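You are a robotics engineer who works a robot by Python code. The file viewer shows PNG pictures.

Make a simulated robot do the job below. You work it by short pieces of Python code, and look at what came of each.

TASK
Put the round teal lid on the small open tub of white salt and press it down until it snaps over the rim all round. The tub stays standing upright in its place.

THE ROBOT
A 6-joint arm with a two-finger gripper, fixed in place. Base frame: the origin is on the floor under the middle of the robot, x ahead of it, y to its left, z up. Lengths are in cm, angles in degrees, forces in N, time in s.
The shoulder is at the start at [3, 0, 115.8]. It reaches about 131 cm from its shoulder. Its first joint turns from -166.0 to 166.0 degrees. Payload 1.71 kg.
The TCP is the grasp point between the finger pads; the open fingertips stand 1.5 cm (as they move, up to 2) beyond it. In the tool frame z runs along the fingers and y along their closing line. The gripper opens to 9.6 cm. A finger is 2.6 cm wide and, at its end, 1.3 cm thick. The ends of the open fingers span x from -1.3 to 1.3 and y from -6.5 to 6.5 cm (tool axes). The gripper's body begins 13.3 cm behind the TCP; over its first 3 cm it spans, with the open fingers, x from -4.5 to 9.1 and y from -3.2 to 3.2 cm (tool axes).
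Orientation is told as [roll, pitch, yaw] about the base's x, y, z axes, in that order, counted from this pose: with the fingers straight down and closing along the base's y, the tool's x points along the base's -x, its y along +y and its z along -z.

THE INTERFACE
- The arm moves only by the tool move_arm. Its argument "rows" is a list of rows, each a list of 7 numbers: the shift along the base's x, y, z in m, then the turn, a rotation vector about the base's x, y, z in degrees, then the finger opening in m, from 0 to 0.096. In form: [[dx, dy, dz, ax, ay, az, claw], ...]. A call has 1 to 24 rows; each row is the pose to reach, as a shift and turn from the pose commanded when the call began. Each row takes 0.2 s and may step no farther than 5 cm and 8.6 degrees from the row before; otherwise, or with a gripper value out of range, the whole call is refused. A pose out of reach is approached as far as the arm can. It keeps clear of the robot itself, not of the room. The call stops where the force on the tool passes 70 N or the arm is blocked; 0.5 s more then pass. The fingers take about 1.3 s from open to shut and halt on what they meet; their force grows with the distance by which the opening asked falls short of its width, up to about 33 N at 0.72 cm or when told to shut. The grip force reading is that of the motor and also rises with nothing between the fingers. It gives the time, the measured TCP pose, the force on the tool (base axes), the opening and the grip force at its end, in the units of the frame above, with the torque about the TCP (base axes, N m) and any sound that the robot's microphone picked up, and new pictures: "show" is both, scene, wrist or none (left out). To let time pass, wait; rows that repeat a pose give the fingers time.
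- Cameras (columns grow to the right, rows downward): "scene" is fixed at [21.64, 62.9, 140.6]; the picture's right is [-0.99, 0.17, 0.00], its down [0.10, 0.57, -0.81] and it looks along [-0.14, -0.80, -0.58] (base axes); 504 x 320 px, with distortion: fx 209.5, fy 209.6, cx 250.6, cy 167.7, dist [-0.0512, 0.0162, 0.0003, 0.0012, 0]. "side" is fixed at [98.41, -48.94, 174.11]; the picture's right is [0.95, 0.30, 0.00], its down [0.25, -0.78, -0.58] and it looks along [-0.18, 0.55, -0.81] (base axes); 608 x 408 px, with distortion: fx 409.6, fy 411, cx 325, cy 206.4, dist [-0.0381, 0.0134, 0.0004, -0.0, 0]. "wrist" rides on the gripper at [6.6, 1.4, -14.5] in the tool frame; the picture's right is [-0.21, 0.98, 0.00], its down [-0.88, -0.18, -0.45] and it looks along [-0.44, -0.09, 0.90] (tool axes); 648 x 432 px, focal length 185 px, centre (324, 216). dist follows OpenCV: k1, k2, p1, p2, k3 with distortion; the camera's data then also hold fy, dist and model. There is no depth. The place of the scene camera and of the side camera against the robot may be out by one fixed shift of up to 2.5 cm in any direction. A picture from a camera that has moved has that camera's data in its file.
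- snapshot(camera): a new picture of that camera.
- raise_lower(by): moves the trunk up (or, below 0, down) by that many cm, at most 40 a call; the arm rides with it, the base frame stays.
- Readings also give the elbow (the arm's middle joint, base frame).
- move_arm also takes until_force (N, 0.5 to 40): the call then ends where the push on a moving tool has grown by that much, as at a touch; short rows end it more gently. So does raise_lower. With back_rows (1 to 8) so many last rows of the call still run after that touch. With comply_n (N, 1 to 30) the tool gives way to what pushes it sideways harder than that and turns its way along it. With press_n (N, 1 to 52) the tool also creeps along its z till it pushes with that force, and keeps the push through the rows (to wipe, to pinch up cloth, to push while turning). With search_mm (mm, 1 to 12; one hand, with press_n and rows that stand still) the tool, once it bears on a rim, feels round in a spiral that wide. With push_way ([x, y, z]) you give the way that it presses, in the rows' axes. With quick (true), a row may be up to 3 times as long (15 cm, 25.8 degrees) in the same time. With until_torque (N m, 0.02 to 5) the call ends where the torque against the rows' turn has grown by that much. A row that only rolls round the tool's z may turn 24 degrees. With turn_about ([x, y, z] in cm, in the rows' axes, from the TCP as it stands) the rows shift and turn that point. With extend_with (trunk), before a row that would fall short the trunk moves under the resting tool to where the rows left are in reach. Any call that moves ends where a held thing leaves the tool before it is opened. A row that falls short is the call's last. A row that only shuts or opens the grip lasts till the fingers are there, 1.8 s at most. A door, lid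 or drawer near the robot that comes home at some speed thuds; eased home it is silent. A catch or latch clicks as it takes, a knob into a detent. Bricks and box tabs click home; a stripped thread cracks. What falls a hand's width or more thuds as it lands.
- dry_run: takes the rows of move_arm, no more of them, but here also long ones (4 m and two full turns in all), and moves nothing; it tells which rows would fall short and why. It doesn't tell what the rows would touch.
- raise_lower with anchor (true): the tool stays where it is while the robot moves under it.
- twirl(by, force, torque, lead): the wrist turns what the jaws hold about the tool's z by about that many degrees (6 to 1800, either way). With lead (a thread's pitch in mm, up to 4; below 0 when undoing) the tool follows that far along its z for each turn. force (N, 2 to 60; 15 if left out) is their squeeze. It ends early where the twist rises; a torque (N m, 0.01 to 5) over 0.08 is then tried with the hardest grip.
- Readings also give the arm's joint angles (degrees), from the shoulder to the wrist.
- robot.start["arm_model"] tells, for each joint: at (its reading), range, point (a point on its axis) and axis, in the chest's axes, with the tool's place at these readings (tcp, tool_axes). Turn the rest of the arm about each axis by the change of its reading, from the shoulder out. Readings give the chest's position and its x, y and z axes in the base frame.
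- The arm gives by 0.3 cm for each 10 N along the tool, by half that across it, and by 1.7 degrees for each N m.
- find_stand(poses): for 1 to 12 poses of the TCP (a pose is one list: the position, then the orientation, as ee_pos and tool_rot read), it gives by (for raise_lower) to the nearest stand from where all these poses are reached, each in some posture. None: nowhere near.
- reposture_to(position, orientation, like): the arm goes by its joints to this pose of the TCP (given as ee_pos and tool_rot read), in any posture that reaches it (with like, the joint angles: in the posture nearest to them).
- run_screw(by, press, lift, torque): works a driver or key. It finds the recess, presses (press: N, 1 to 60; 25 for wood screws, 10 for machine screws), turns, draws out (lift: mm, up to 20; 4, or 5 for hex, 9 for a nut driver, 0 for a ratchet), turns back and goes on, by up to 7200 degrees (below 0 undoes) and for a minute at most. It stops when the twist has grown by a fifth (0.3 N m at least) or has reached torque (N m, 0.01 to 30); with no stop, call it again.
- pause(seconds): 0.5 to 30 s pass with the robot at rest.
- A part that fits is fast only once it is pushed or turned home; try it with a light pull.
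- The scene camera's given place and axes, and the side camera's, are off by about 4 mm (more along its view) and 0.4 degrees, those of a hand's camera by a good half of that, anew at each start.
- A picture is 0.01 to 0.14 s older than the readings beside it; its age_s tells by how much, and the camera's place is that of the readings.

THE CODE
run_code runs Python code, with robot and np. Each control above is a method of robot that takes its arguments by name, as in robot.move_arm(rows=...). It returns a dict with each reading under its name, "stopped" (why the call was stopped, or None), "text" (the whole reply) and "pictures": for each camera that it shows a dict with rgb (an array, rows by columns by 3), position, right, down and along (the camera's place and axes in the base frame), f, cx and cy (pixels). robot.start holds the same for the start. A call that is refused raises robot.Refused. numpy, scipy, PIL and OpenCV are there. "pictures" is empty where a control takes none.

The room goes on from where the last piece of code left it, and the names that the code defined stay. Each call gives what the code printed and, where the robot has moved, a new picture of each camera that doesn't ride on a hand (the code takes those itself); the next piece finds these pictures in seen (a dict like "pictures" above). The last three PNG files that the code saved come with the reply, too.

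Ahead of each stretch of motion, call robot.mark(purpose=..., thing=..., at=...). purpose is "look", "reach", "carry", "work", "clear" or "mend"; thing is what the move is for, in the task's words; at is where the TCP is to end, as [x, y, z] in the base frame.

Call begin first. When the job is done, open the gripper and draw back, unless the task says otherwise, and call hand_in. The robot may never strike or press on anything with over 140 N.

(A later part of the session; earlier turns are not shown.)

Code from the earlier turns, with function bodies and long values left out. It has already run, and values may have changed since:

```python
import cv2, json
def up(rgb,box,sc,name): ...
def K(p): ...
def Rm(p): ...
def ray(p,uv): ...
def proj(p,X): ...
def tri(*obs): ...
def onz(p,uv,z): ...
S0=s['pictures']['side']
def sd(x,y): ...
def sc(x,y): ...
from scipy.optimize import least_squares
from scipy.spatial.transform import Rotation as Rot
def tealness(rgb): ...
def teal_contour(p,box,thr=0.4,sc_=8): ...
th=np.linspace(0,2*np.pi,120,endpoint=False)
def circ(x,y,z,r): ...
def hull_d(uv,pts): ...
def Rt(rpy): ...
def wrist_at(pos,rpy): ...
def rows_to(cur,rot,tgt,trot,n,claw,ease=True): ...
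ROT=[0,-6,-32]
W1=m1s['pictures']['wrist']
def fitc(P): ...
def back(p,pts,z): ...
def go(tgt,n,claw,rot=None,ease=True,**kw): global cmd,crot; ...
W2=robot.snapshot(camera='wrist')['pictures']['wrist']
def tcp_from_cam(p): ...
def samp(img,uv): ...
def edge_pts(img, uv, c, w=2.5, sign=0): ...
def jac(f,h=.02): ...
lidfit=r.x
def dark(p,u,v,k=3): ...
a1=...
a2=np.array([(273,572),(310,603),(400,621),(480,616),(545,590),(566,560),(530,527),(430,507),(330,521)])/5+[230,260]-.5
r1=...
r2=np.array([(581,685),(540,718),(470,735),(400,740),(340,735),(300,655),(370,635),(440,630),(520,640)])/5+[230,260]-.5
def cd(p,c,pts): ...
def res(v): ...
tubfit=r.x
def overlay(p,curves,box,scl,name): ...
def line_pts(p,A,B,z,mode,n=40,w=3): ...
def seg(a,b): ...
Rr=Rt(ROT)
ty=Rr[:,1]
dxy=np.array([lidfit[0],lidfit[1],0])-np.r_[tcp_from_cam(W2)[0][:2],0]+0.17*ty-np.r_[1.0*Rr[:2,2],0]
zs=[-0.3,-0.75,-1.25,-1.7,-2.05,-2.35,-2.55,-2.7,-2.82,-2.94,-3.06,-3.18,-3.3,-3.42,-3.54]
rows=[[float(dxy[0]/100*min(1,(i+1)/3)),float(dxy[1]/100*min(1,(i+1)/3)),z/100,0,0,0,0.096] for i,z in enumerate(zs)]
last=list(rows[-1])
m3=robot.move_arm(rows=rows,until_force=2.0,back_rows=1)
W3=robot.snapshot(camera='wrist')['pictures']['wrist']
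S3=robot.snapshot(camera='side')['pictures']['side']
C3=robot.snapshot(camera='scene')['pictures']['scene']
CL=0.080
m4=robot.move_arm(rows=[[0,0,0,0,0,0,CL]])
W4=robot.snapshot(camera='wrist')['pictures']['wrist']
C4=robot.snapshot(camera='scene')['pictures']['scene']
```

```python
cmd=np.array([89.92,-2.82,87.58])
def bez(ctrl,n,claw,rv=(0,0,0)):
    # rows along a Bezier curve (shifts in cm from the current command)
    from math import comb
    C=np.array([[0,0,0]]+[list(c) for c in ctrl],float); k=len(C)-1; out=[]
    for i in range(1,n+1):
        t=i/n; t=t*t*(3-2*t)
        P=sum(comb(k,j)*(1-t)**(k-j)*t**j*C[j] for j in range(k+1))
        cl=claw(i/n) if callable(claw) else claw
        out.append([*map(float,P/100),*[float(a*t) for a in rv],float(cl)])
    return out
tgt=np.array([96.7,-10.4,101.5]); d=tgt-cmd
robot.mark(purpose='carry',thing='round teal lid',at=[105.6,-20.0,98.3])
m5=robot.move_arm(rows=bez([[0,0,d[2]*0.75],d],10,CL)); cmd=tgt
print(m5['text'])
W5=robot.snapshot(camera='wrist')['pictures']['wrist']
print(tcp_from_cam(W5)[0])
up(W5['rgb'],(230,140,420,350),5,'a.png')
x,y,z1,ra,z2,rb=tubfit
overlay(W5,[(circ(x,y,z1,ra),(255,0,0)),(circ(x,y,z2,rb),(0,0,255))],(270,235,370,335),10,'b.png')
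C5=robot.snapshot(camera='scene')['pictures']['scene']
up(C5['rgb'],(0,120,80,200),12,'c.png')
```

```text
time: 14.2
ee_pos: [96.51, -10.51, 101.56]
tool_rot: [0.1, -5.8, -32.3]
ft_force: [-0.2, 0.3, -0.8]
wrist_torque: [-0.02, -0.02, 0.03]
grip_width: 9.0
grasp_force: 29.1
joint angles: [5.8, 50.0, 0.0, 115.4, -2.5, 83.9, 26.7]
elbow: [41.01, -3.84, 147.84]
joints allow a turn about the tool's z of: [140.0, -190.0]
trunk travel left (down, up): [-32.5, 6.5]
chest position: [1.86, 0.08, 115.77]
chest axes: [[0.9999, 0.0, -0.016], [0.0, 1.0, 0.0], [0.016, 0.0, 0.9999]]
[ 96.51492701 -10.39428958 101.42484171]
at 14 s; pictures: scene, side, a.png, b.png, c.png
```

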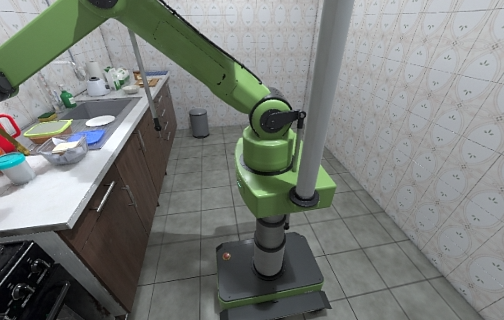

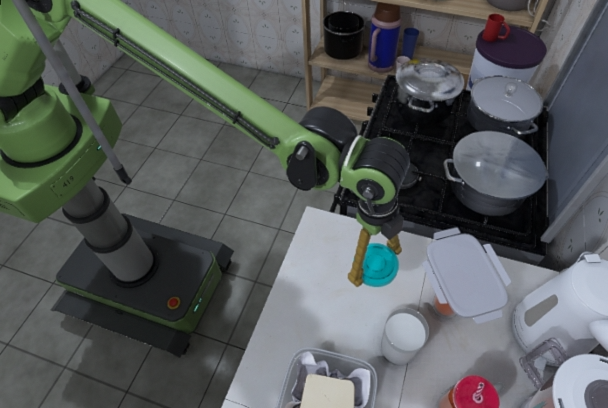

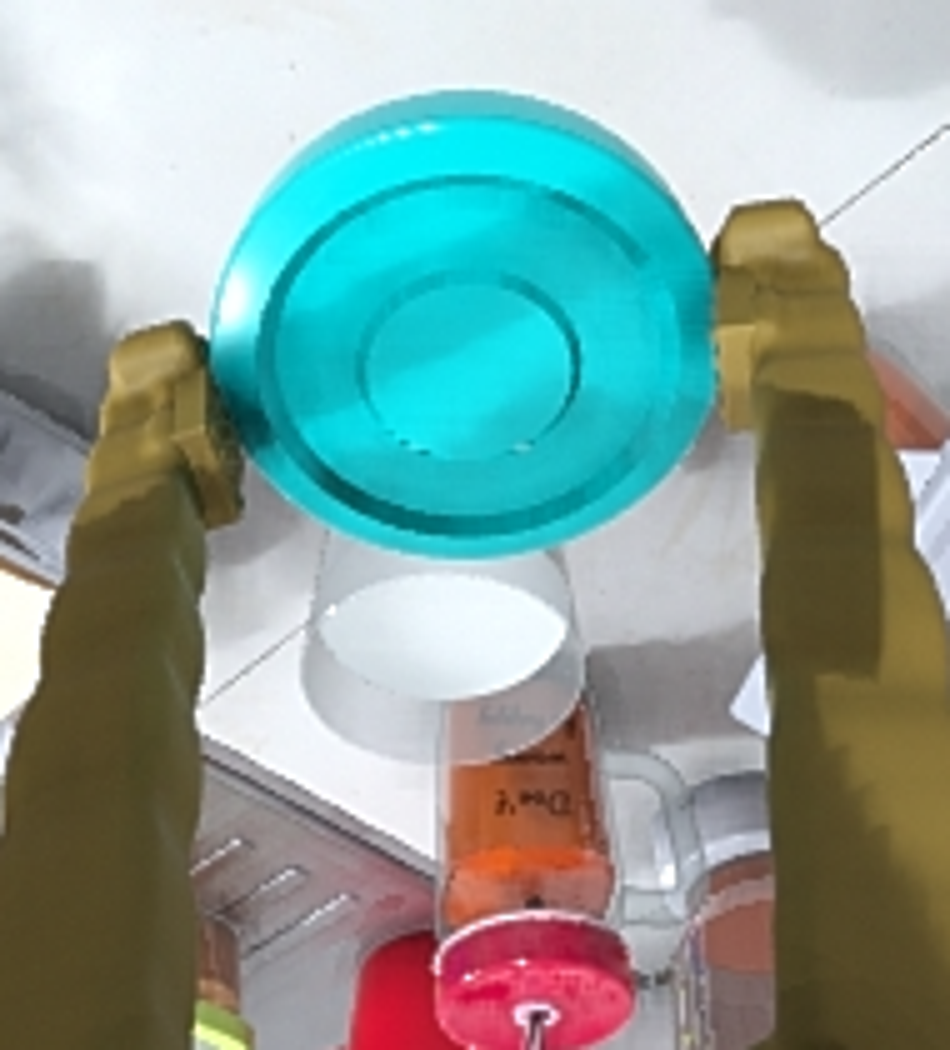

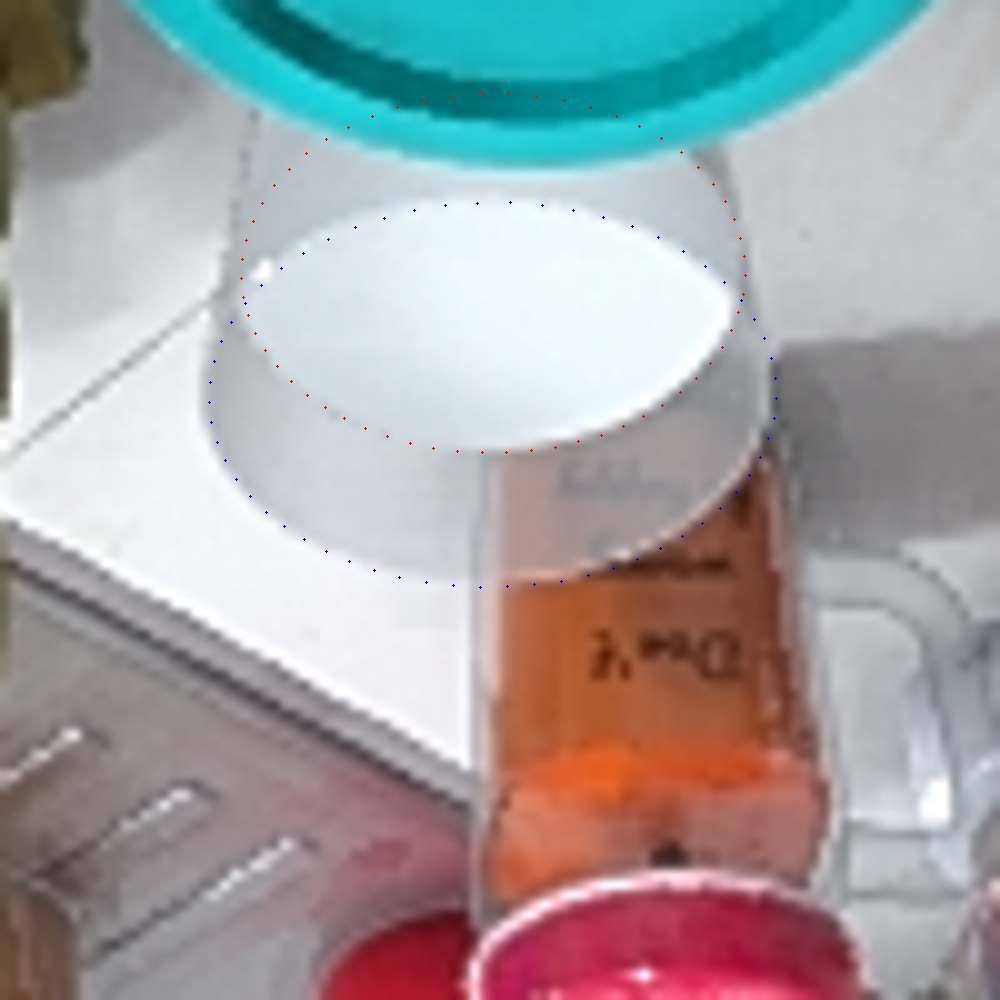

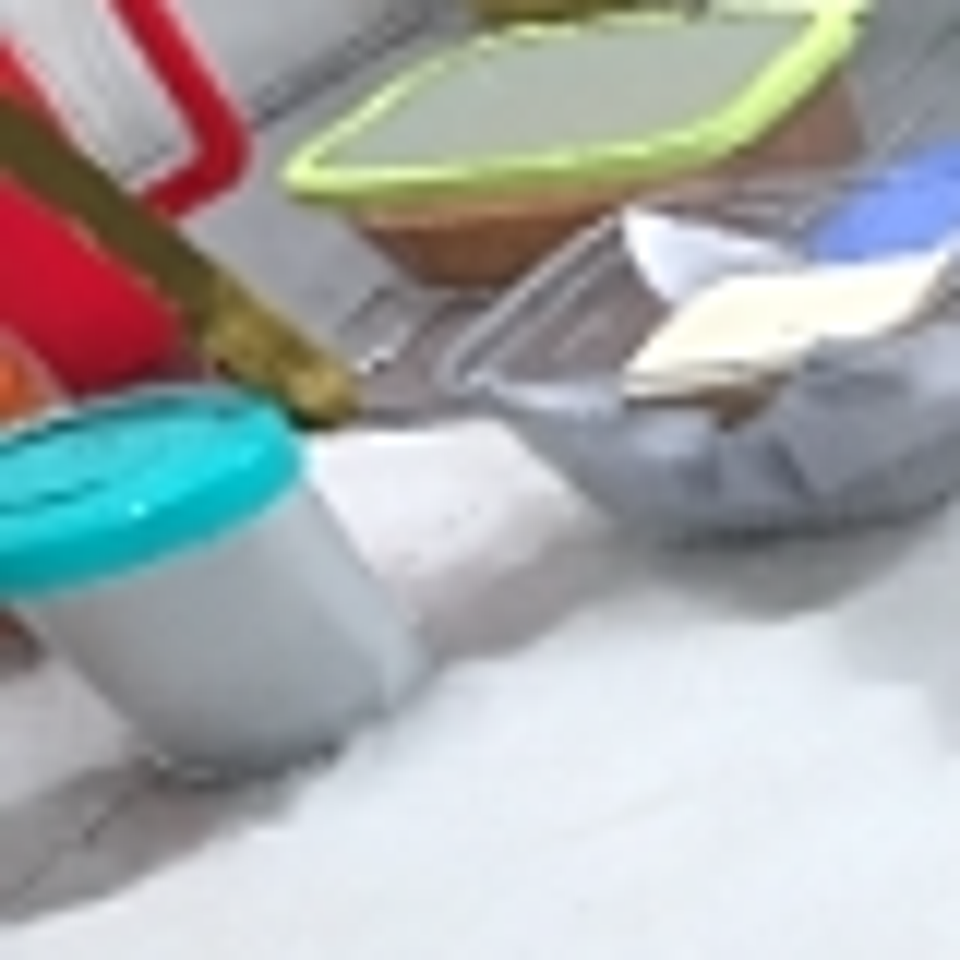

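```python
a5=np.array([(250,315),(290,385),(350,420),(420,443),(500,448),(580,437),(650,408),(705,360),(733,305)])/10+[270,235]-.5
r5=np.array([(203,380),(215,450),(270,515),(340,558),(420,578),(520,582),(600,570),(680,537),(745,475),(772,390),(700,255),(620,217),(500,198),(400,208),(310,240)])/10+[270,235]-.5
def res(v):
    x,y,z1,ra,z2,rb=v
    return np.r_[cd(W1,(x,y,z1,ra),a1),cd(W2,(x,y,z1,ra),a2),cd(W1,(x,y,z2,rb),r1),cd(W2,(x,y,z2,rb),r2),cd(W5,(x,y,z1,ra),a5),cd(W5,(x,y,z2,rb),r5)]
r=least_squares(res,tubfit,jac=jac(res),loss='soft_l1',f_scale=.3); print('tub',r.x.round(3),np.std(r.fun)); tubfit=r.x
def res(v): return np.r_[cd(W5,(v[0],v[1],tubfit[2],tubfit[3]),a5),cd(W5,(v[0],v[1],tubfit[4],tubfit[5]),r5)]
r=least_squares(res,tubfit[:2],jac=jac(res)); print('tub W5 only',r.x.round(3),np.std(r.fun))
def lidP(x,y,z0,h,r): return np.r_[circ(x,y,z0,r),circ(x,y,z0+h,r)]
def lid_edges(p,c,held=False):
    uv=proj(p,lidP(*c)); hl=cv2.convexHull(uv.astype(np.float32)).reshape(-1,2).astype(float)
    e,st=edge_pts(p['rgb'][...,0].astype(float),hl,hl.mean(0),2,+1)
    ok=st>25
    ok&=~((e[:,0]<290)&(e[:,1]>185)&(e[:,1]<232)) if held else ~((e[:,0]<305)&(np.abs(e[:,1]-hl[:,1].mean())<14))
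    if held: ok&=~((e[:,0]>368)&(e[:,1]>185)&(e[:,1]<225))
    return e[ok]
c0=(89.93,-3.04,86.2,1.3,4.45)
obs=[(W1,lid_edges(W1,c0)),(W2,lid_edges(W2,c0)),(W3,lid_edges(W3,c0,True))]
def res(v): return np.concatenate([hull_d(proj(p,lidP(*v)),e) for p,e in obs])
r=least_squares(res,c0,jac=jac(res),loss='soft_l1',f_scale=.3); print('lid',r.x.round(3),np.std(r.fun)); L=r.x
def fit_held(p,guess):
    e=lid_edges(p,(*guess,L[3],L[4]),True)
    f=lambda v:hull_d(proj(p,lidP(*v,L[3],L[4])),e)
    r=least_squares(f,guess,jac=jac(f),loss='soft_l1',f_scale=.3); return r.x,np.std(r.fun)
for p in (W3,W4,W5):
    T=tcp_from_cam(p)[0]; c,sd_=fit_held(p,T+[0.05,-0.25,L[2]-87.56]); print(c.round(2),(c-T).round(2),round(sd_,2))
overlay(W5,[(circ(*c,L[4]),(255,0,0)),(circ(c[0],c[1],c[2]+L[3],L[4]),(0,0,255))],(255,145,390,265),8,'a.png')
```

```text
tub [105.572 -20.151  94.728   3.896  97.127   4.11 ] 0.28747253877192464
tub W5 only [105.542 -20.166] 0.17696081046481293
lid [89.942 -3.01  86.238  1.428  4.388] 0.38114609273963435
[89.97 -3.   86.22] [ 0.03 -0.2  -1.35] 0.41
[89.91 -2.91 86.24] [ 0.06 -0.16 -1.31] 0.33
[ 96.58 -10.55 100.11] [ 0.07 -0.15 -1.32] 0.24
at 14 s; pictures: a.png
```

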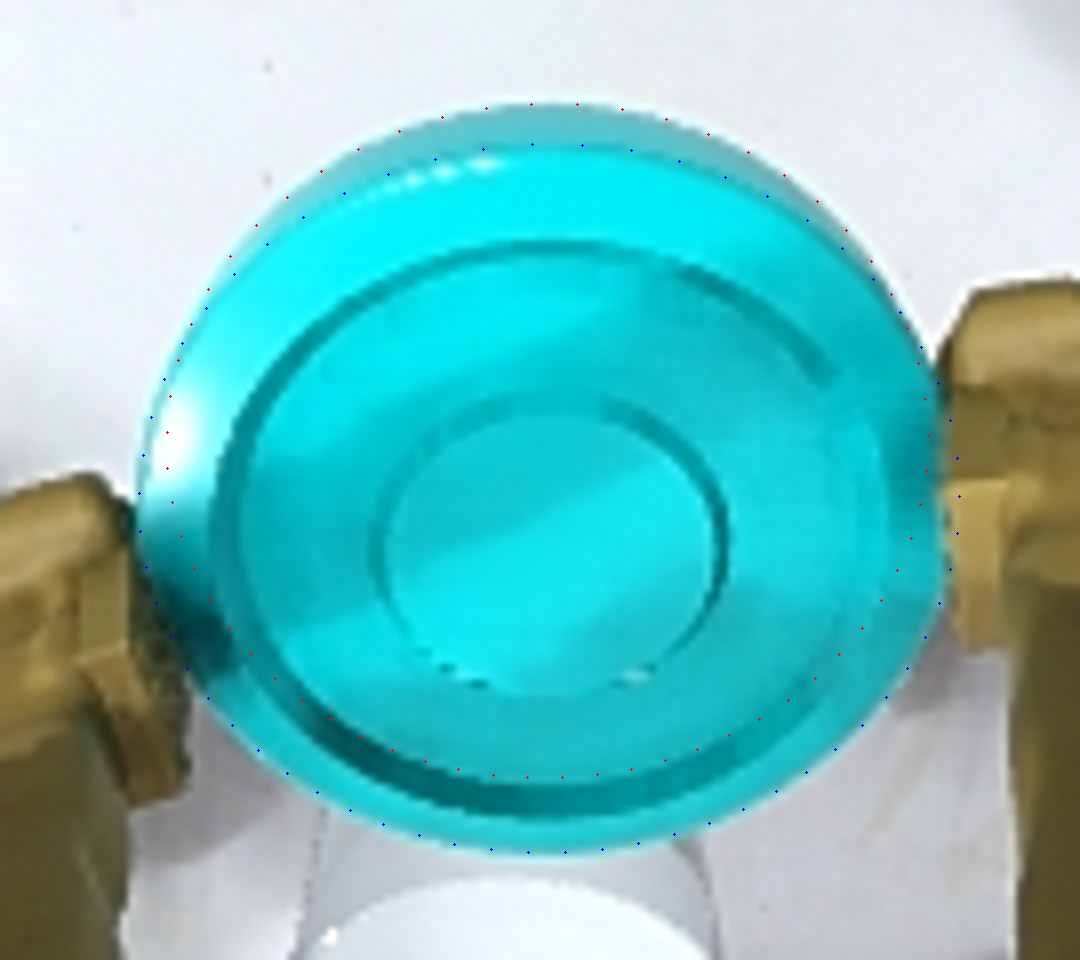

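```python
for z in (95,98,101):
    print(z,[ (onz(S0,q,z+0.8)-[0,.6,.8])[:2].round(1).tolist() for q in ((423,263),(440,303),(462,316),(475,322))])
print('jug lid',tri((S0,(476,395)),(W5,(230+535/5,140+1000/5))))
off=np.array([0.07,-0.15,-1.32]); TUB=np.array([105.55,-20.16,97.13])
T5=tcp_from_cam(W5)[0]
d=TUB+[0,0,1.1]-off-T5; print(d)
rows=bez([[d[0]*.8,d[1]*.8,0],d],9,CL)
print(robot.dry_run(rows=rows)['text'])
```

```text
95 [[106.0, -4.0], [110.9, -11.9], [115.5, -13.3], [118.1, -13.8]]
98 [[105.7, -5.7], [110.4, -13.4], [114.8, -14.7], [117.3, -15.2]]
101 [[105.4, -7.5], [109.9, -14.8], [114.2, -16.1], [116.6, -16.5]]
jug lid (array([118.41693392, -27.95791765,  99.31214604]), [0.34, 0.34])
[ 8.96507299 -9.61571042 -1.87484171]
every row is in reach
at 14 s; pictures: scene, side
```

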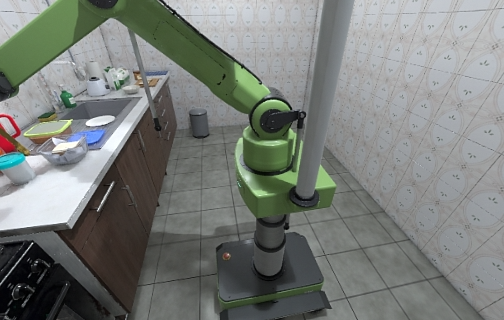

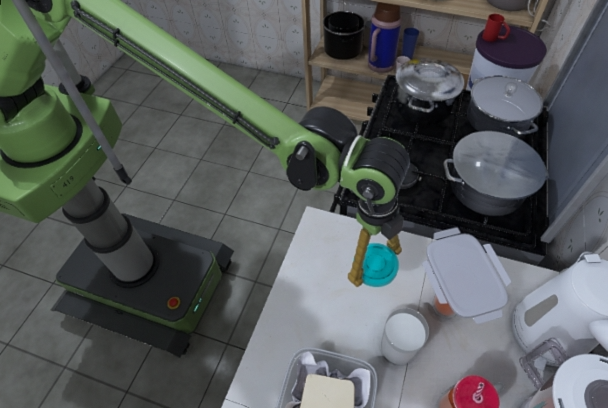

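```python
up(W5['rgb'],(340,180,560,380),5,'a.png')
up(W1['rgb'],(340,230,560,400),5,'b.png')
up(S0['rgb'],(380,215,530,365),7,'c.png')
```

```text
at 14 s; pictures: a.png, b.png, c.png
```

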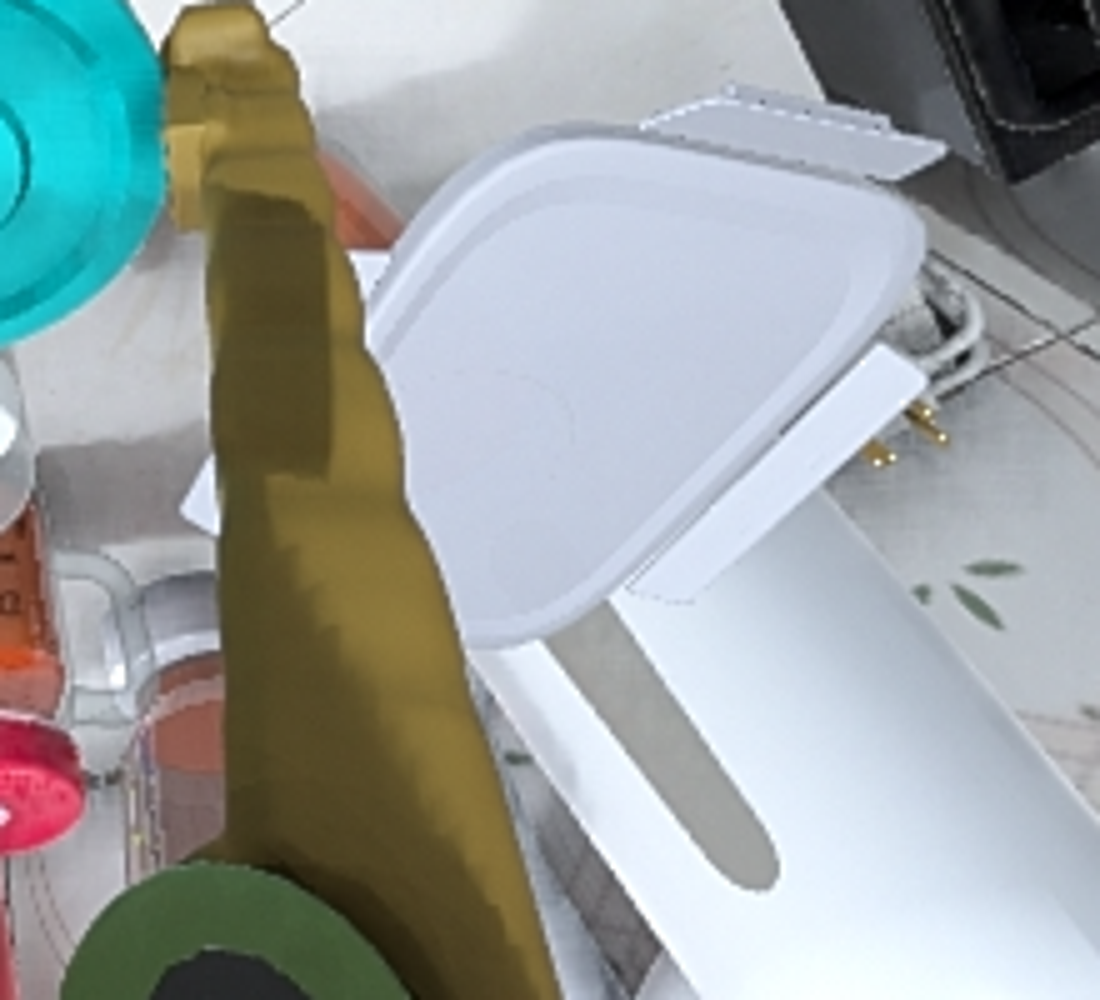

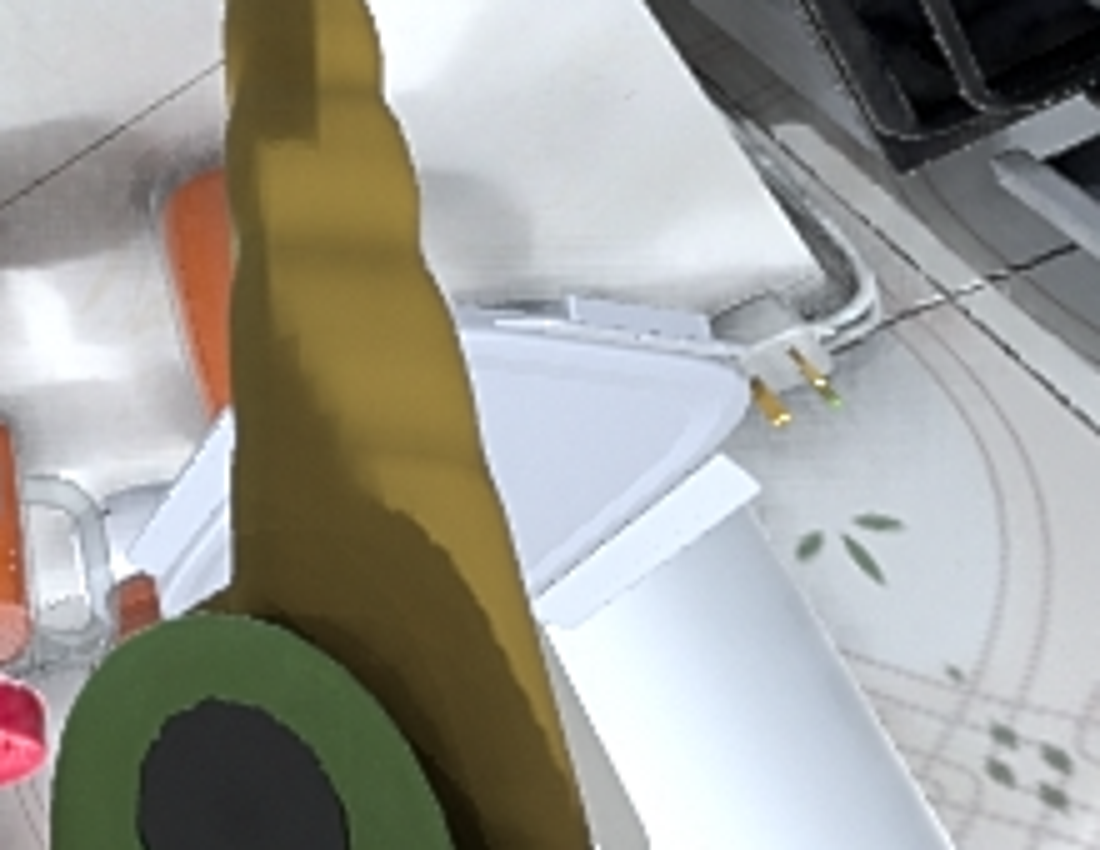

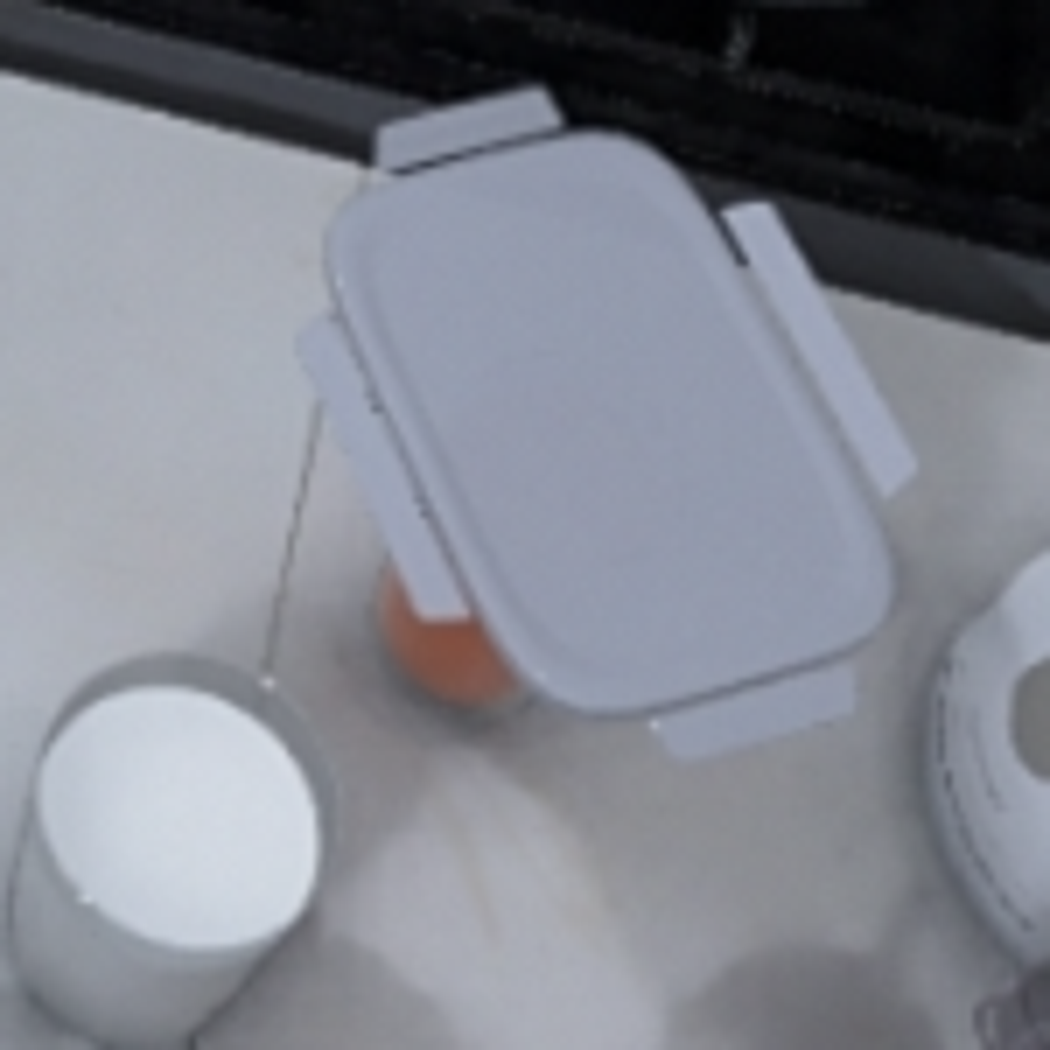

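```python
w5=lambda x,y:(340+x/5-.5,180+y/5-.5); w1=lambda x,y:(340+x/5-.5,230+y/5-.5); s0=lambda x,y:(380+x/7-.5,215+y/7-.5)
# side camera shift from lid and salt
SS=dict(S0); 
def f(v):
    SS['position']=S0['position']+v
    return np.r_[(proj(SS,[[L[0],L[1],L[2]+1.0]])[0]-[350.3,255.8]),(proj(SS,[[*tubfit[:3]]])[0]-s0(178,817)),(v-[0,-.6,-.8])*.5]
r=least_squares(f,[0,-.6,-.8],jac=jac(f)); f(r.x); print(r.x,r.fun)
pts={}
pts['near flap end']=tri((W5,w5(180,511)),(W1,w1(127,556)),(SS,s0(420,619)))
print(tri((W5,w5(180,511)),(W1,w1(127,556))))
pts['far flap a']=tri((W5,w5(930,380)),(W1,w1(761,490)),(SS,s0(772,201)))
pts['far flap b']=tri((W5,w5(881,345)),(W1,w1(722,455)),(SS,s0(724,209)))
for k,v in pts.items(): print(k,v)
zc=pts['near flap end'][0][2]
outline=[(378,128),(375,170),(330,220),(330,316),(296,340),(420,619),(468,616),(530,690),(600,715),(655,722),(680,762),(855,708),(892,590),(917,468),(772,201),(545,88)]
OL=np.array([onz(SS,s0(*q),zc)[:2] for q in outline]); print(zc,OL.round(1).tolist())
def clearance(T,yaw):
    R=Rt([0,-6,yaw]); best=99
    for sg in (1,-1):
        for zt in np.linspace(-12,1.6,20):
            yo=6.5-(1.5-zt)*0.22
            for a in (-1.4,0,1.4):
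                P=np.array(T)+R@np.array([a,sg*yo,zt])
                dh=max(0,-cv2.pointPolygonTest(OL.astype(np.float32),(float(P[0]),float(P[1])),True)); dv=max(0,abs(P[2]-(zc-0.5))-1.0)
                best=min(best,np.hypot(dh,dv))
    return round(best,1)
for yaw in (-90,-75,-60,-32,-20,-10,0,10,20,35):
    print(yaw,[clearance([105.48,-20.0,z],yaw) for z in (97.3,99.5,102,105)],[clearance(T5+d*t*[1,1,0],-32+(yaw+32)*t) for t in (.25,.5,.75)])
```

```text
[ 0.20768545 -1.49297372  0.27927859] [-0.17025102 -0.32543802  0.13691688  0.27357337  0.10384272 -0.44648686
  0.5396393 ]
(array([110.54902104, -14.17355992,  98.89650592]), [0.05, 0.05])
near flap end (array([110.53572682, -14.17425658,  98.89852702]), [0.04, 0.05, 0.02])
far flap a (array([118.47930307,   1.53093206,  99.83905901]), [0.15, 0.2, 0.26])
far flap b (array([117.28164288,   1.25737988,  99.26584537]), [0.11, 0.14, 0.22])
98.89852701929759 [[106.9, 1.5], [107.0, -0.1], [106.0, -2.3], [106.5, -5.5], [105.7, -6.6], [110.5, -14.2], [111.8, -13.7], [113.7, -15.3], [115.7, -15.5], [117.1, -15.2], [117.9, -16.2], [122.4, -13.2], [123.1, -9.4], [123.6, -5.3], [118.9, 2.5], [111.7, 4.5]]
-90 [np.float64(3.9), np.float64(3.8), np.float64(3.9), np.float64(5.5)] [np.float64(2.6), np.float64(2.0), np.float64(1.4)]
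-75 [np.float64(2.8), np.float64(2.8), np.float64(3.0), np.float64(4.8)] [np.float64(2.6), np.float64(2.1), np.float64(1.4)]
-60 [np.float64(1.6), np.float64(1.5), np.float64(1.7), np.float64(4.1)] [np.float64(2.6), np.float64(2.0), np.float64(1.5)]
-32 [np.float64(1.4), np.float64(1.1), np.float64(1.6), np.float64(4.3)] [np.float64(2.7), np.float64(2.1), np.float64(1.5)]
-20 [np.float64(1.6), np.float64(1.3), np.float64(1.7), np.float64(4.3)] [np.float64(2.8), np.float64(2.3), np.float64(1.8)]
-10 [np.float64(2.2), np.float64(1.8), np.float64(2.2), np.float64(4.5)] [np.float64(2.9), np.float64(2.5), np.float64(2.2)]
0 [np.float64(2.8), np.float64(2.6), np.float64(2.8), np.float64(4.9)] [np.float64(3.1), np.float64(2.7), np.float64(2.6)]
10 [np.float64(3.7), np.float64(3.4), np.float64(3.6), np.float64(5.4)] [np.float64(3.2), np.float64(3.0), np.float64(3.2)]
20 [np.float64(4.6), np.float64(4.5), np.float64(4.6), np.float64(6.1)] [np.float64(3.5), np.float64(3.4), np.float64(3.8)]
35 [np.float64(6.2), np.float64(6.1), np.float64(6.2), np.float64(7.4)] [np.float64(3.8), np.float64(3.9), np.float64(4.9)]
at 14 s; pictures: none, as the robot has not moved
```

```python
TG=np.array([105.47,-20.04,100.45])
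d=TG-(T5+cmd)/2*np.array([1,1,1]); print(d)
rows=bez([[d[0]*.45,d[1]*.6,0.6],d],10,CL,rv=(0,0,24))
print(robot.dry_run(rows=rows)['text'])
m6=robot.move_arm(rows=rows); cmd=cmd+d; crot=[0,-6,-8]
print(m6['text'])
W6=robot.snapshot(camera='wrist')['pictures']['wrist']
T6=tcp_from_cam(W6)[0]; print(T6)
c6,sd_=fit_held(W6,T6+[0.12,-0.11,-1.32]); print(c6.round(2),(c6-T6).round(2),sd_)
x,y,z1,ra,z2,rb=tubfit
up(W6['rgb'],(250,120,400,280),7,'a.png')
overlay(W6,[(circ(x,y,z1,ra),(255,0,0)),(circ(x,y,z2,rb),(0,0,255))],(270,125,380,205),10,'b.png')
S6=robot.snapshot(camera='side')['pictures']['side']
up(S6['rgb'],(360,270,470,380),9,'c.png')
```

```text
[ 8.8625365  -9.64285521 -1.01242086]
every row is in reach
time: 16.7
ee_pos: [105.37, -20.17, 100.42]
tool_rot: [-0.1, -6.2, -8.1]
ft_force: [0.4, 1.0, -0.7]
wrist_torque: [0.01, -0.02, 0.01]
grip_width: 9.0
grasp_force: 29.8
joint angles: [11.3, 63.9, 0.0, 103.4, 0.4, 82.9, -3.2]
elbow: [47.09, -8.66, 137.79]
joints allow a turn about the tool's z of: [170.0, -170.0]
trunk travel left (down, up): [-32.5, 6.5]
chest position: [1.85, 0.08, 115.77]
chest axes: [[0.9999, 0.0, -0.0159], [0.0, 1.0, 0.0001], [0.0159, -0.0001, 0.9999]]
[105.42835471 -20.06159692 100.46099706]
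[105.59 -20.2   99.07] [ 0.17 -0.14 -1.39] 0.41891234866574517
at 17 s; pictures: scene, side, a.png, b.png, c.png
```

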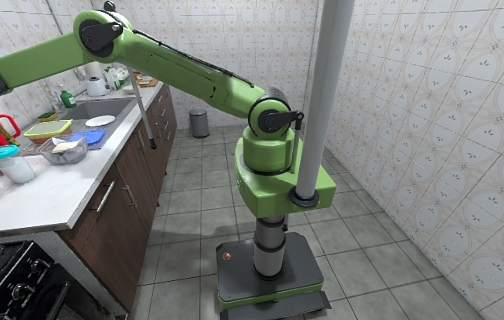

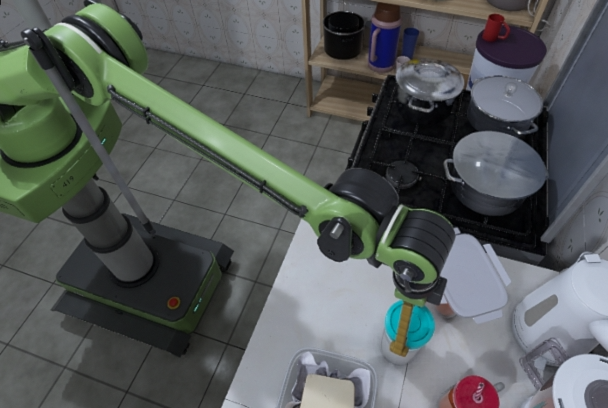

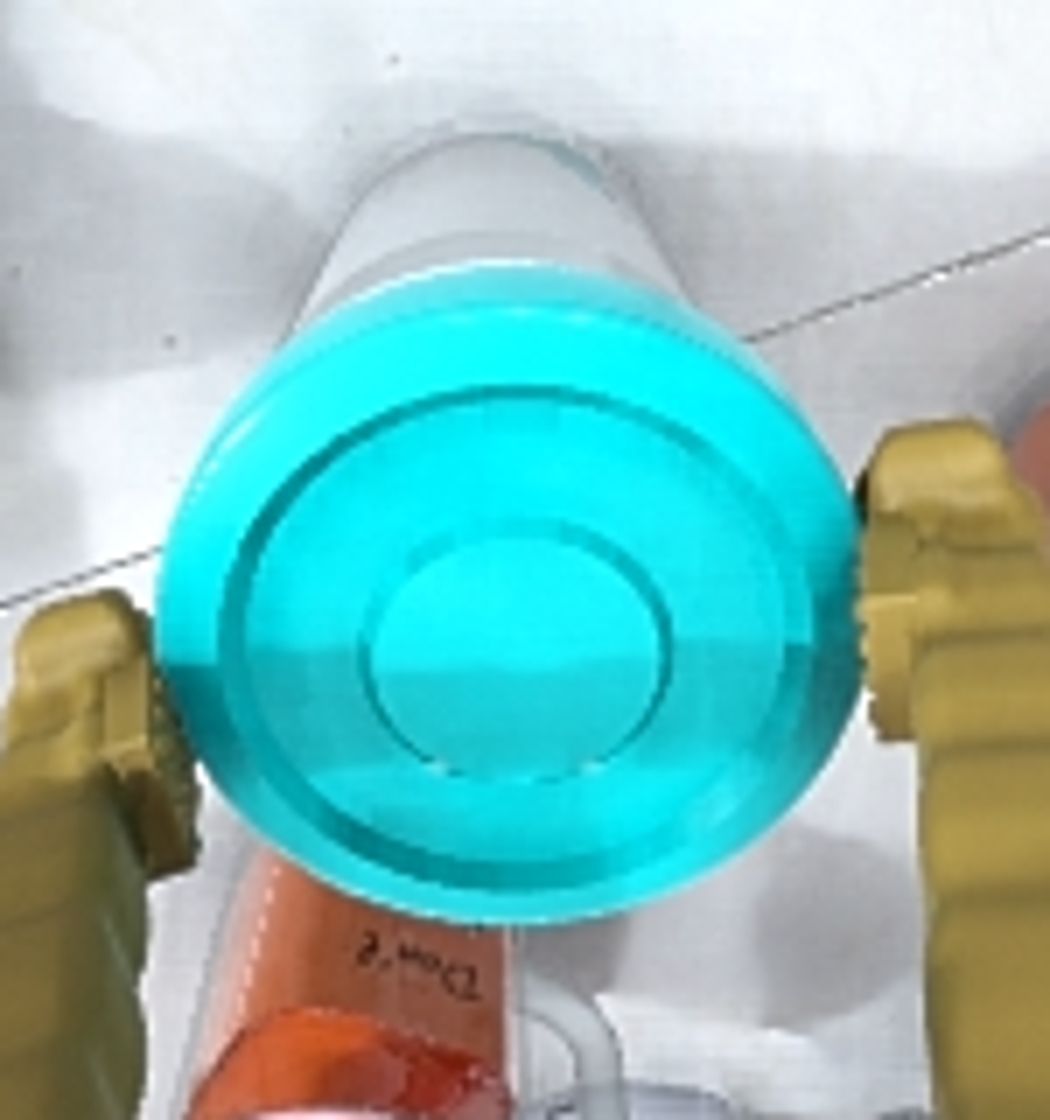

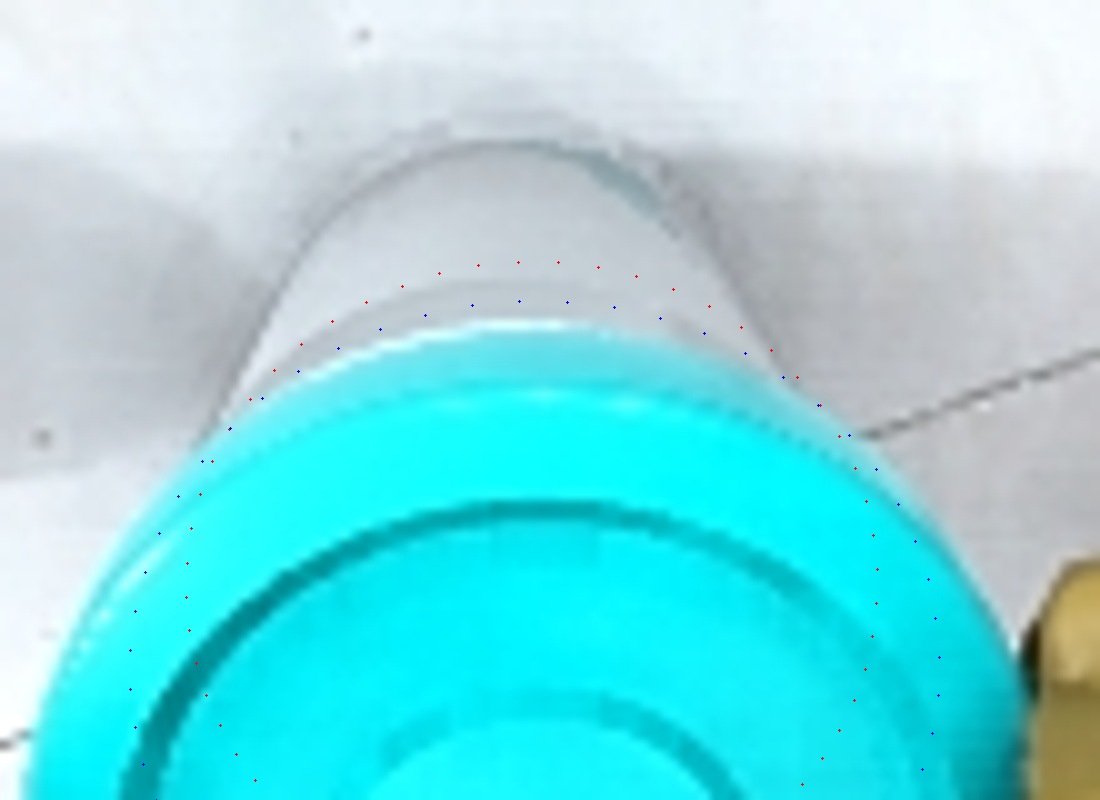

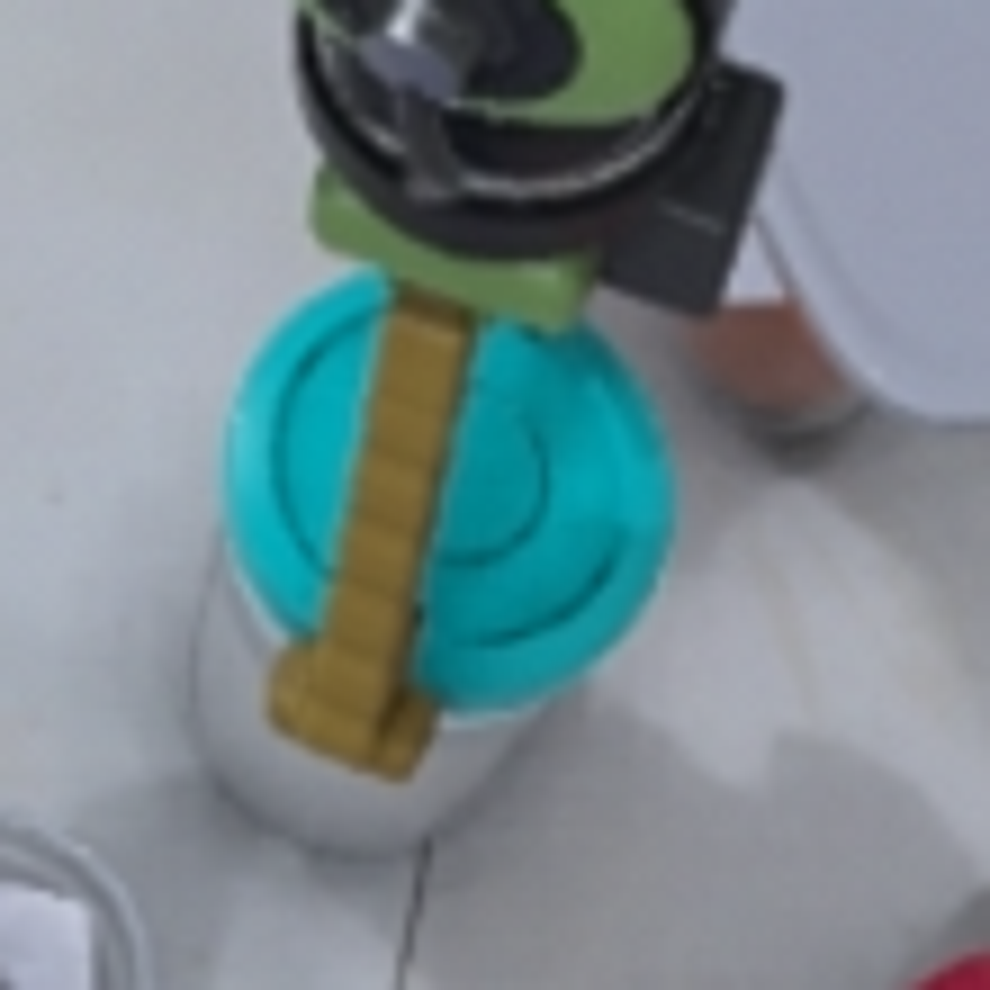

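```python
def enh(p,box,lo,hi): 
    q=dict(p); q['rgb']=(np.clip((p['rgb'].astype(float)-lo)/(hi-lo),0,1)*255).astype(np.uint8); return q
E6=enh(W6,None,170,255)
up(E6['rgb'],(280,130,365,180),14,'a.png')
print(W6['rgb'][134:162,320:325].mean(1).round().tolist())
# tub base from earlier wrist pictures
b1=np.array([(215,270),(270,180),(350,135),(450,120),(540,140),(610,195),(645,260)])/12+[280,255]-.5
b2=np.array([(316,258),(345,218),(390,198),(440,195),(490,210),(525,240)])/5+[230,260]-.5
b6=np.array([(290,270),(330,215),(390,172),(450,150),(510,143),(580,150),(640,175),(700,225)])/10+[270,125]-.5
def res(v): return np.r_[cd(W1,(x,y,v[0],v[1]),b1),cd(W2,(x,y,v[0],v[1]),b2)]
r=least_squares(res,[86.4,3.4],jac=jac(res)); print('base',r.x,r.fun.round(2)); zb,rbase=r.x
def res(v): return cd(W6,(v[0],v[1],zb,rbase),b6)
r=least_squares(res,[x,y],jac=jac(res)); print('base in W6',r.x,r.fun.round(2))
# side camera: salt circle and rim in S0/S1, lid in S6
g=S0['rgb'].astype(float).mean(2)
uv=proj(SS,circ(x,y,z1,ra)); e,st=edge_pts(g,uv,uv.mean(0),2.5,-1); e=e[st>8]
def res(v): return cd(SS,(v[0],v[1],z1,v[2]),e)
r=least_squares(res,[x,y,ra],jac=jac(res),loss='soft_l1',f_scale=.3); print('salt in side',r.x,np.std(r.fun)); saltS=r.x
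SS6=dict(SS); SS6['rgb']=S6['rgb']
uv=proj(SS6,lidP(*c6,L[3],L[4])); hl=cv2.convexHull(uv.astype(np.float32)).reshape(-1,2).astype(float)
e,st=edge_pts(S6['rgb'][...,0].astype(float),hl,hl.mean(0),2.5,+1); ok=(st>25)&(e[:,1]>308)&~((e[:,0]>388)&(e[:,0]<411)); e=e[ok]
def res(v): return hull_d(proj(SS6,lidP(v[0],v[1],99.13,L[3],v[2])),e)
r=least_squares(res,[x,y,L[4]],jac=jac(res),loss='soft_l1',f_scale=.3); print('lid in side',r.x,np.std(r.fun),len(e))
overlay(SS6,[(lidP(r.x[0],r.x[1],99.13,L[3],r.x[2]),(255,0,0))],(375,290,445,370),12,'b.png')
overlay(SS,[(circ(saltS[0],saltS[1],z1,saltS[2]),(255,0,0)),(circ(saltS[0],saltS[1],z2,rb),(0,0,255))],(375,290,445,370),12,'c.png')
```

```text
[[208.0, 217.0, 226.0], [206.0, 216.0, 224.0], [194.0, 203.0, 212.0], [195.0, 205.0, 213.0], [194.0, 205.0, 213.0], [158.0, 171.0, 178.0], [171.0, 182.0, 189.0], [181.0, 190.0, 197.0], [185.0, 193.0, 200.0], [188.0, 196.0, 203.0], [190.0, 199.0, 206.0], [195.0, 204.0, 211.0], [196.0, 205.0, 212.0], [198.0, 207.0, 214.0], [197.0, 207.0, 213.0], [199.0, 208.0, 215.0], [198.0, 208.0, 215.0], [199.0, 208.0, 216.0], [197.0, 208.0, 215.0], [188.0, 199.0, 206.0], [191.0, 202.0, 209.0], [192.0, 202.0, 209.0], [186.0, 204.0, 212.0], [210.0, 252.0, 255.0], [137.0, 221.0, 231.0], [108.0, 224.0, 234.0], [94.0, 224.0, 234.0], [87.0, 225.0, 236.0]]
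base [86.19570614  3.73559903] [-0.67  0.61  0.42  0.11  0.19  0.73 -0.03 -0.32 -0.09 -0.65 -0.66  0.
  0.4 ]
base in W6 [105.64165905 -20.39761008] [-0.29 -0.22  0.08  0.26  0.31 -0.01 -0.17 -0.28]
salt in side [105.56592433 -20.02395862   3.81264722] 0.6404365648960986
lid in side [105.51150492 -20.31124708   4.50275847] 0.29679709309617053 63
at 17 s; pictures: a.png, b.png, c.png
```

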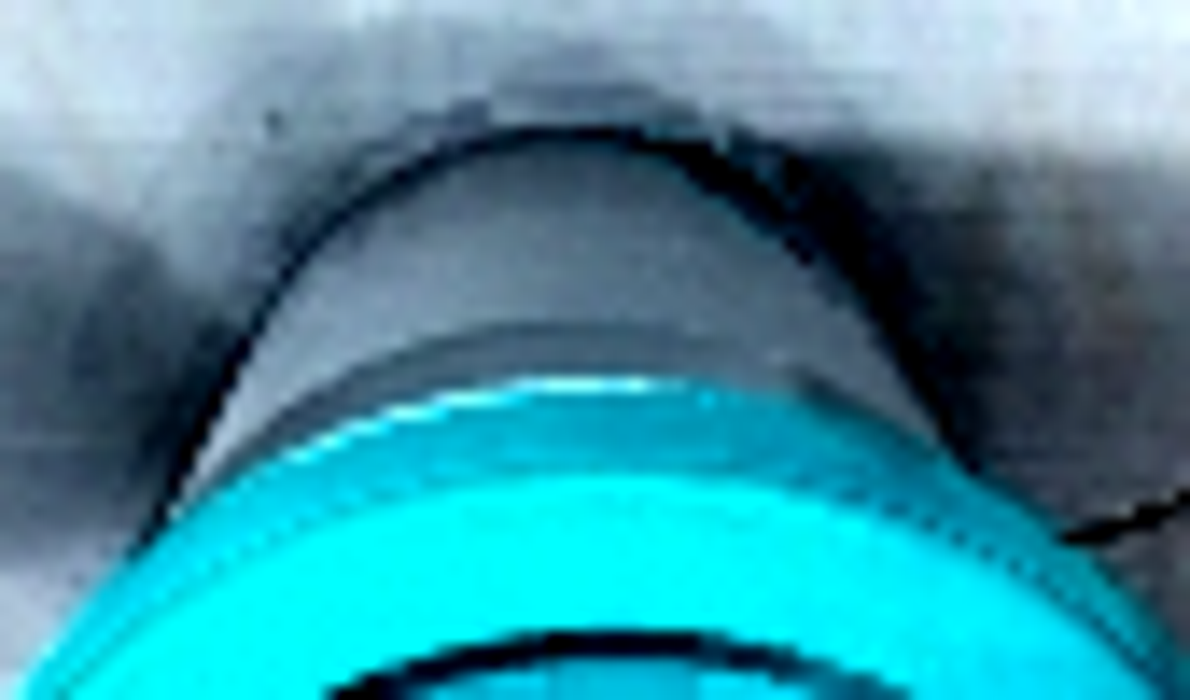

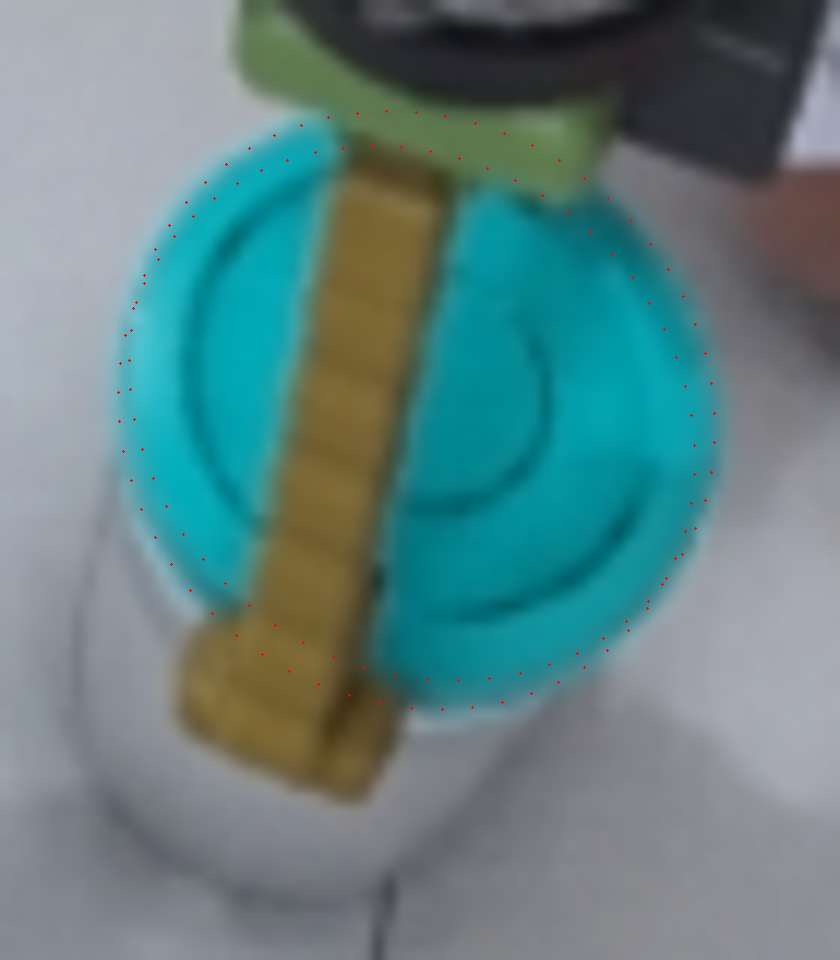

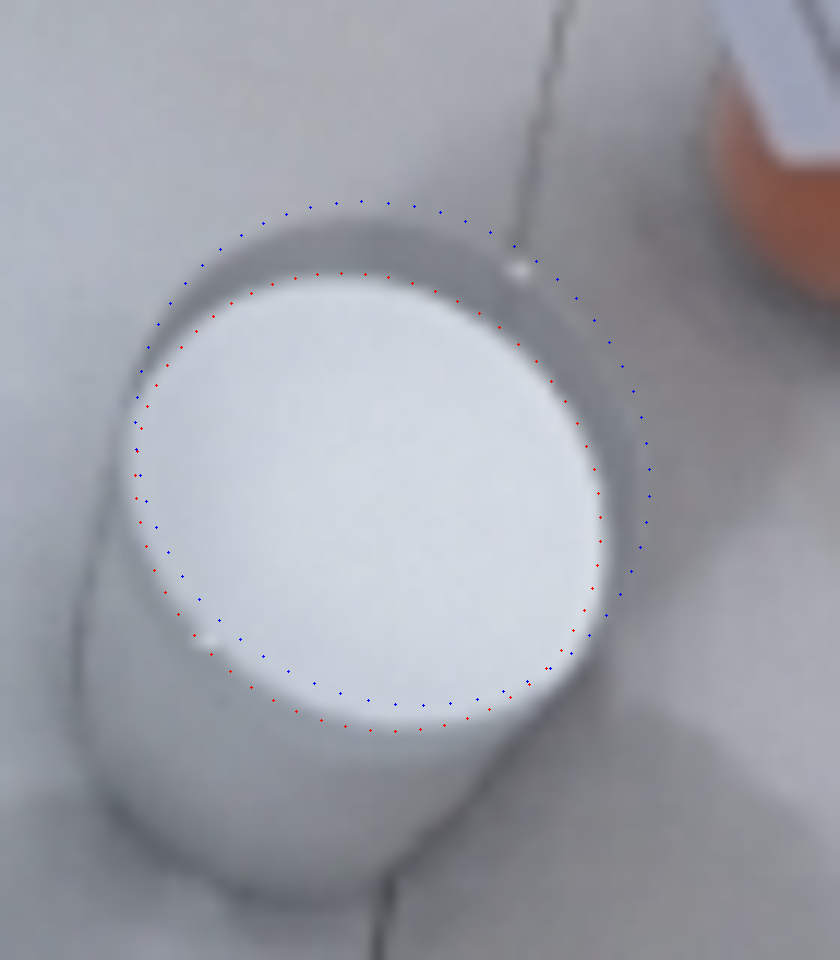

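```python
g=S0['rgb'].astype(float).mean(2)
def arc(p,g,c,a0,a1,w,sign):
    P=circ(*c); uv=proj(p,P); e,st=edge_pts(g,uv,uv.mean(0),w,sign)
    ang=(np.degrees(th)-a0)%360; return e[ang<=(a1-a0)%360]
cx_,cy_=105.5,-20.3
far_salt=arc(SS,g,(cx_,cy_,z1,ra),-20,170,2,-1)
near_rim=arc(SS,g,(cx_,cy_,z2,rb-.1),200,320,2,-1)
far_rim=arc(SS,g,(cx_,cy_,z2,rb),90,160,1.5,+1)
def res(v): return np.r_[cd(SS,(v[0],v[1],z1,v[2]),far_salt),cd(SS,(v[0],v[1],z2,v[2]+.1),near_rim),cd(SS,(v[0],v[1],z2,v[2]+.2),far_rim)]
r=least_squares(res,[cx_,cy_,ra],jac=jac(res),loss='soft_l1',f_scale=.3); print('tub in side',r.x,np.std(r.fun)); tS=r.x
overlay(SS,[(circ(tS[0],tS[1],z1,tS[2]),(255,0,0)),(circ(tS[0],tS[1],z2,tS[2]+.2),(0,0,255))],(375,290,445,370),12,'c.png')
s6=np.array([(215,480),(270,425),(350,375),(440,340),(520,323),(600,319),(680,328),(760,350),(850,392),(920,440)])/14+[280,130]-.5
for rr in (3.8,3.85,3.9):
    def res(v): return cd(W6,(v[0],v[1],z1,rr),s6)
    r=least_squares(res,[x,y],jac=jac(res)); print('salt in W6',rr,r.x,r.fun.round(2))
print('lid in W6',c6, 'by rigid offset',T6+Rot.from_euler('z',24,degrees=True).apply([0.07,-0.15,-1.32]))
```

```text
tub in side [105.50857392 -20.38085684   4.0194163 ] 0.2514171956873434
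salt in W6 3.8 [105.56069171 -20.31845728] [-0.17 -0.23 -0.02  0.13  0.14  0.14  0.15  0.11 -0.06 -0.39]
salt in W6 3.85 [105.61360952 -20.33535107] [-0.08 -0.19 -0.02  0.09  0.08  0.08  0.11  0.1  -0.02 -0.29]
salt in W6 3.9 [105.66648433 -20.35188593] [ 0.02 -0.15 -0.02  0.05  0.03  0.03  0.07  0.09  0.01 -0.19]
lid in W6 [105.59363845 -20.20070874  99.07315687] by rigid offset [105.55331339 -20.17015717  99.14099706]
at 17 s; pictures: c.png
```

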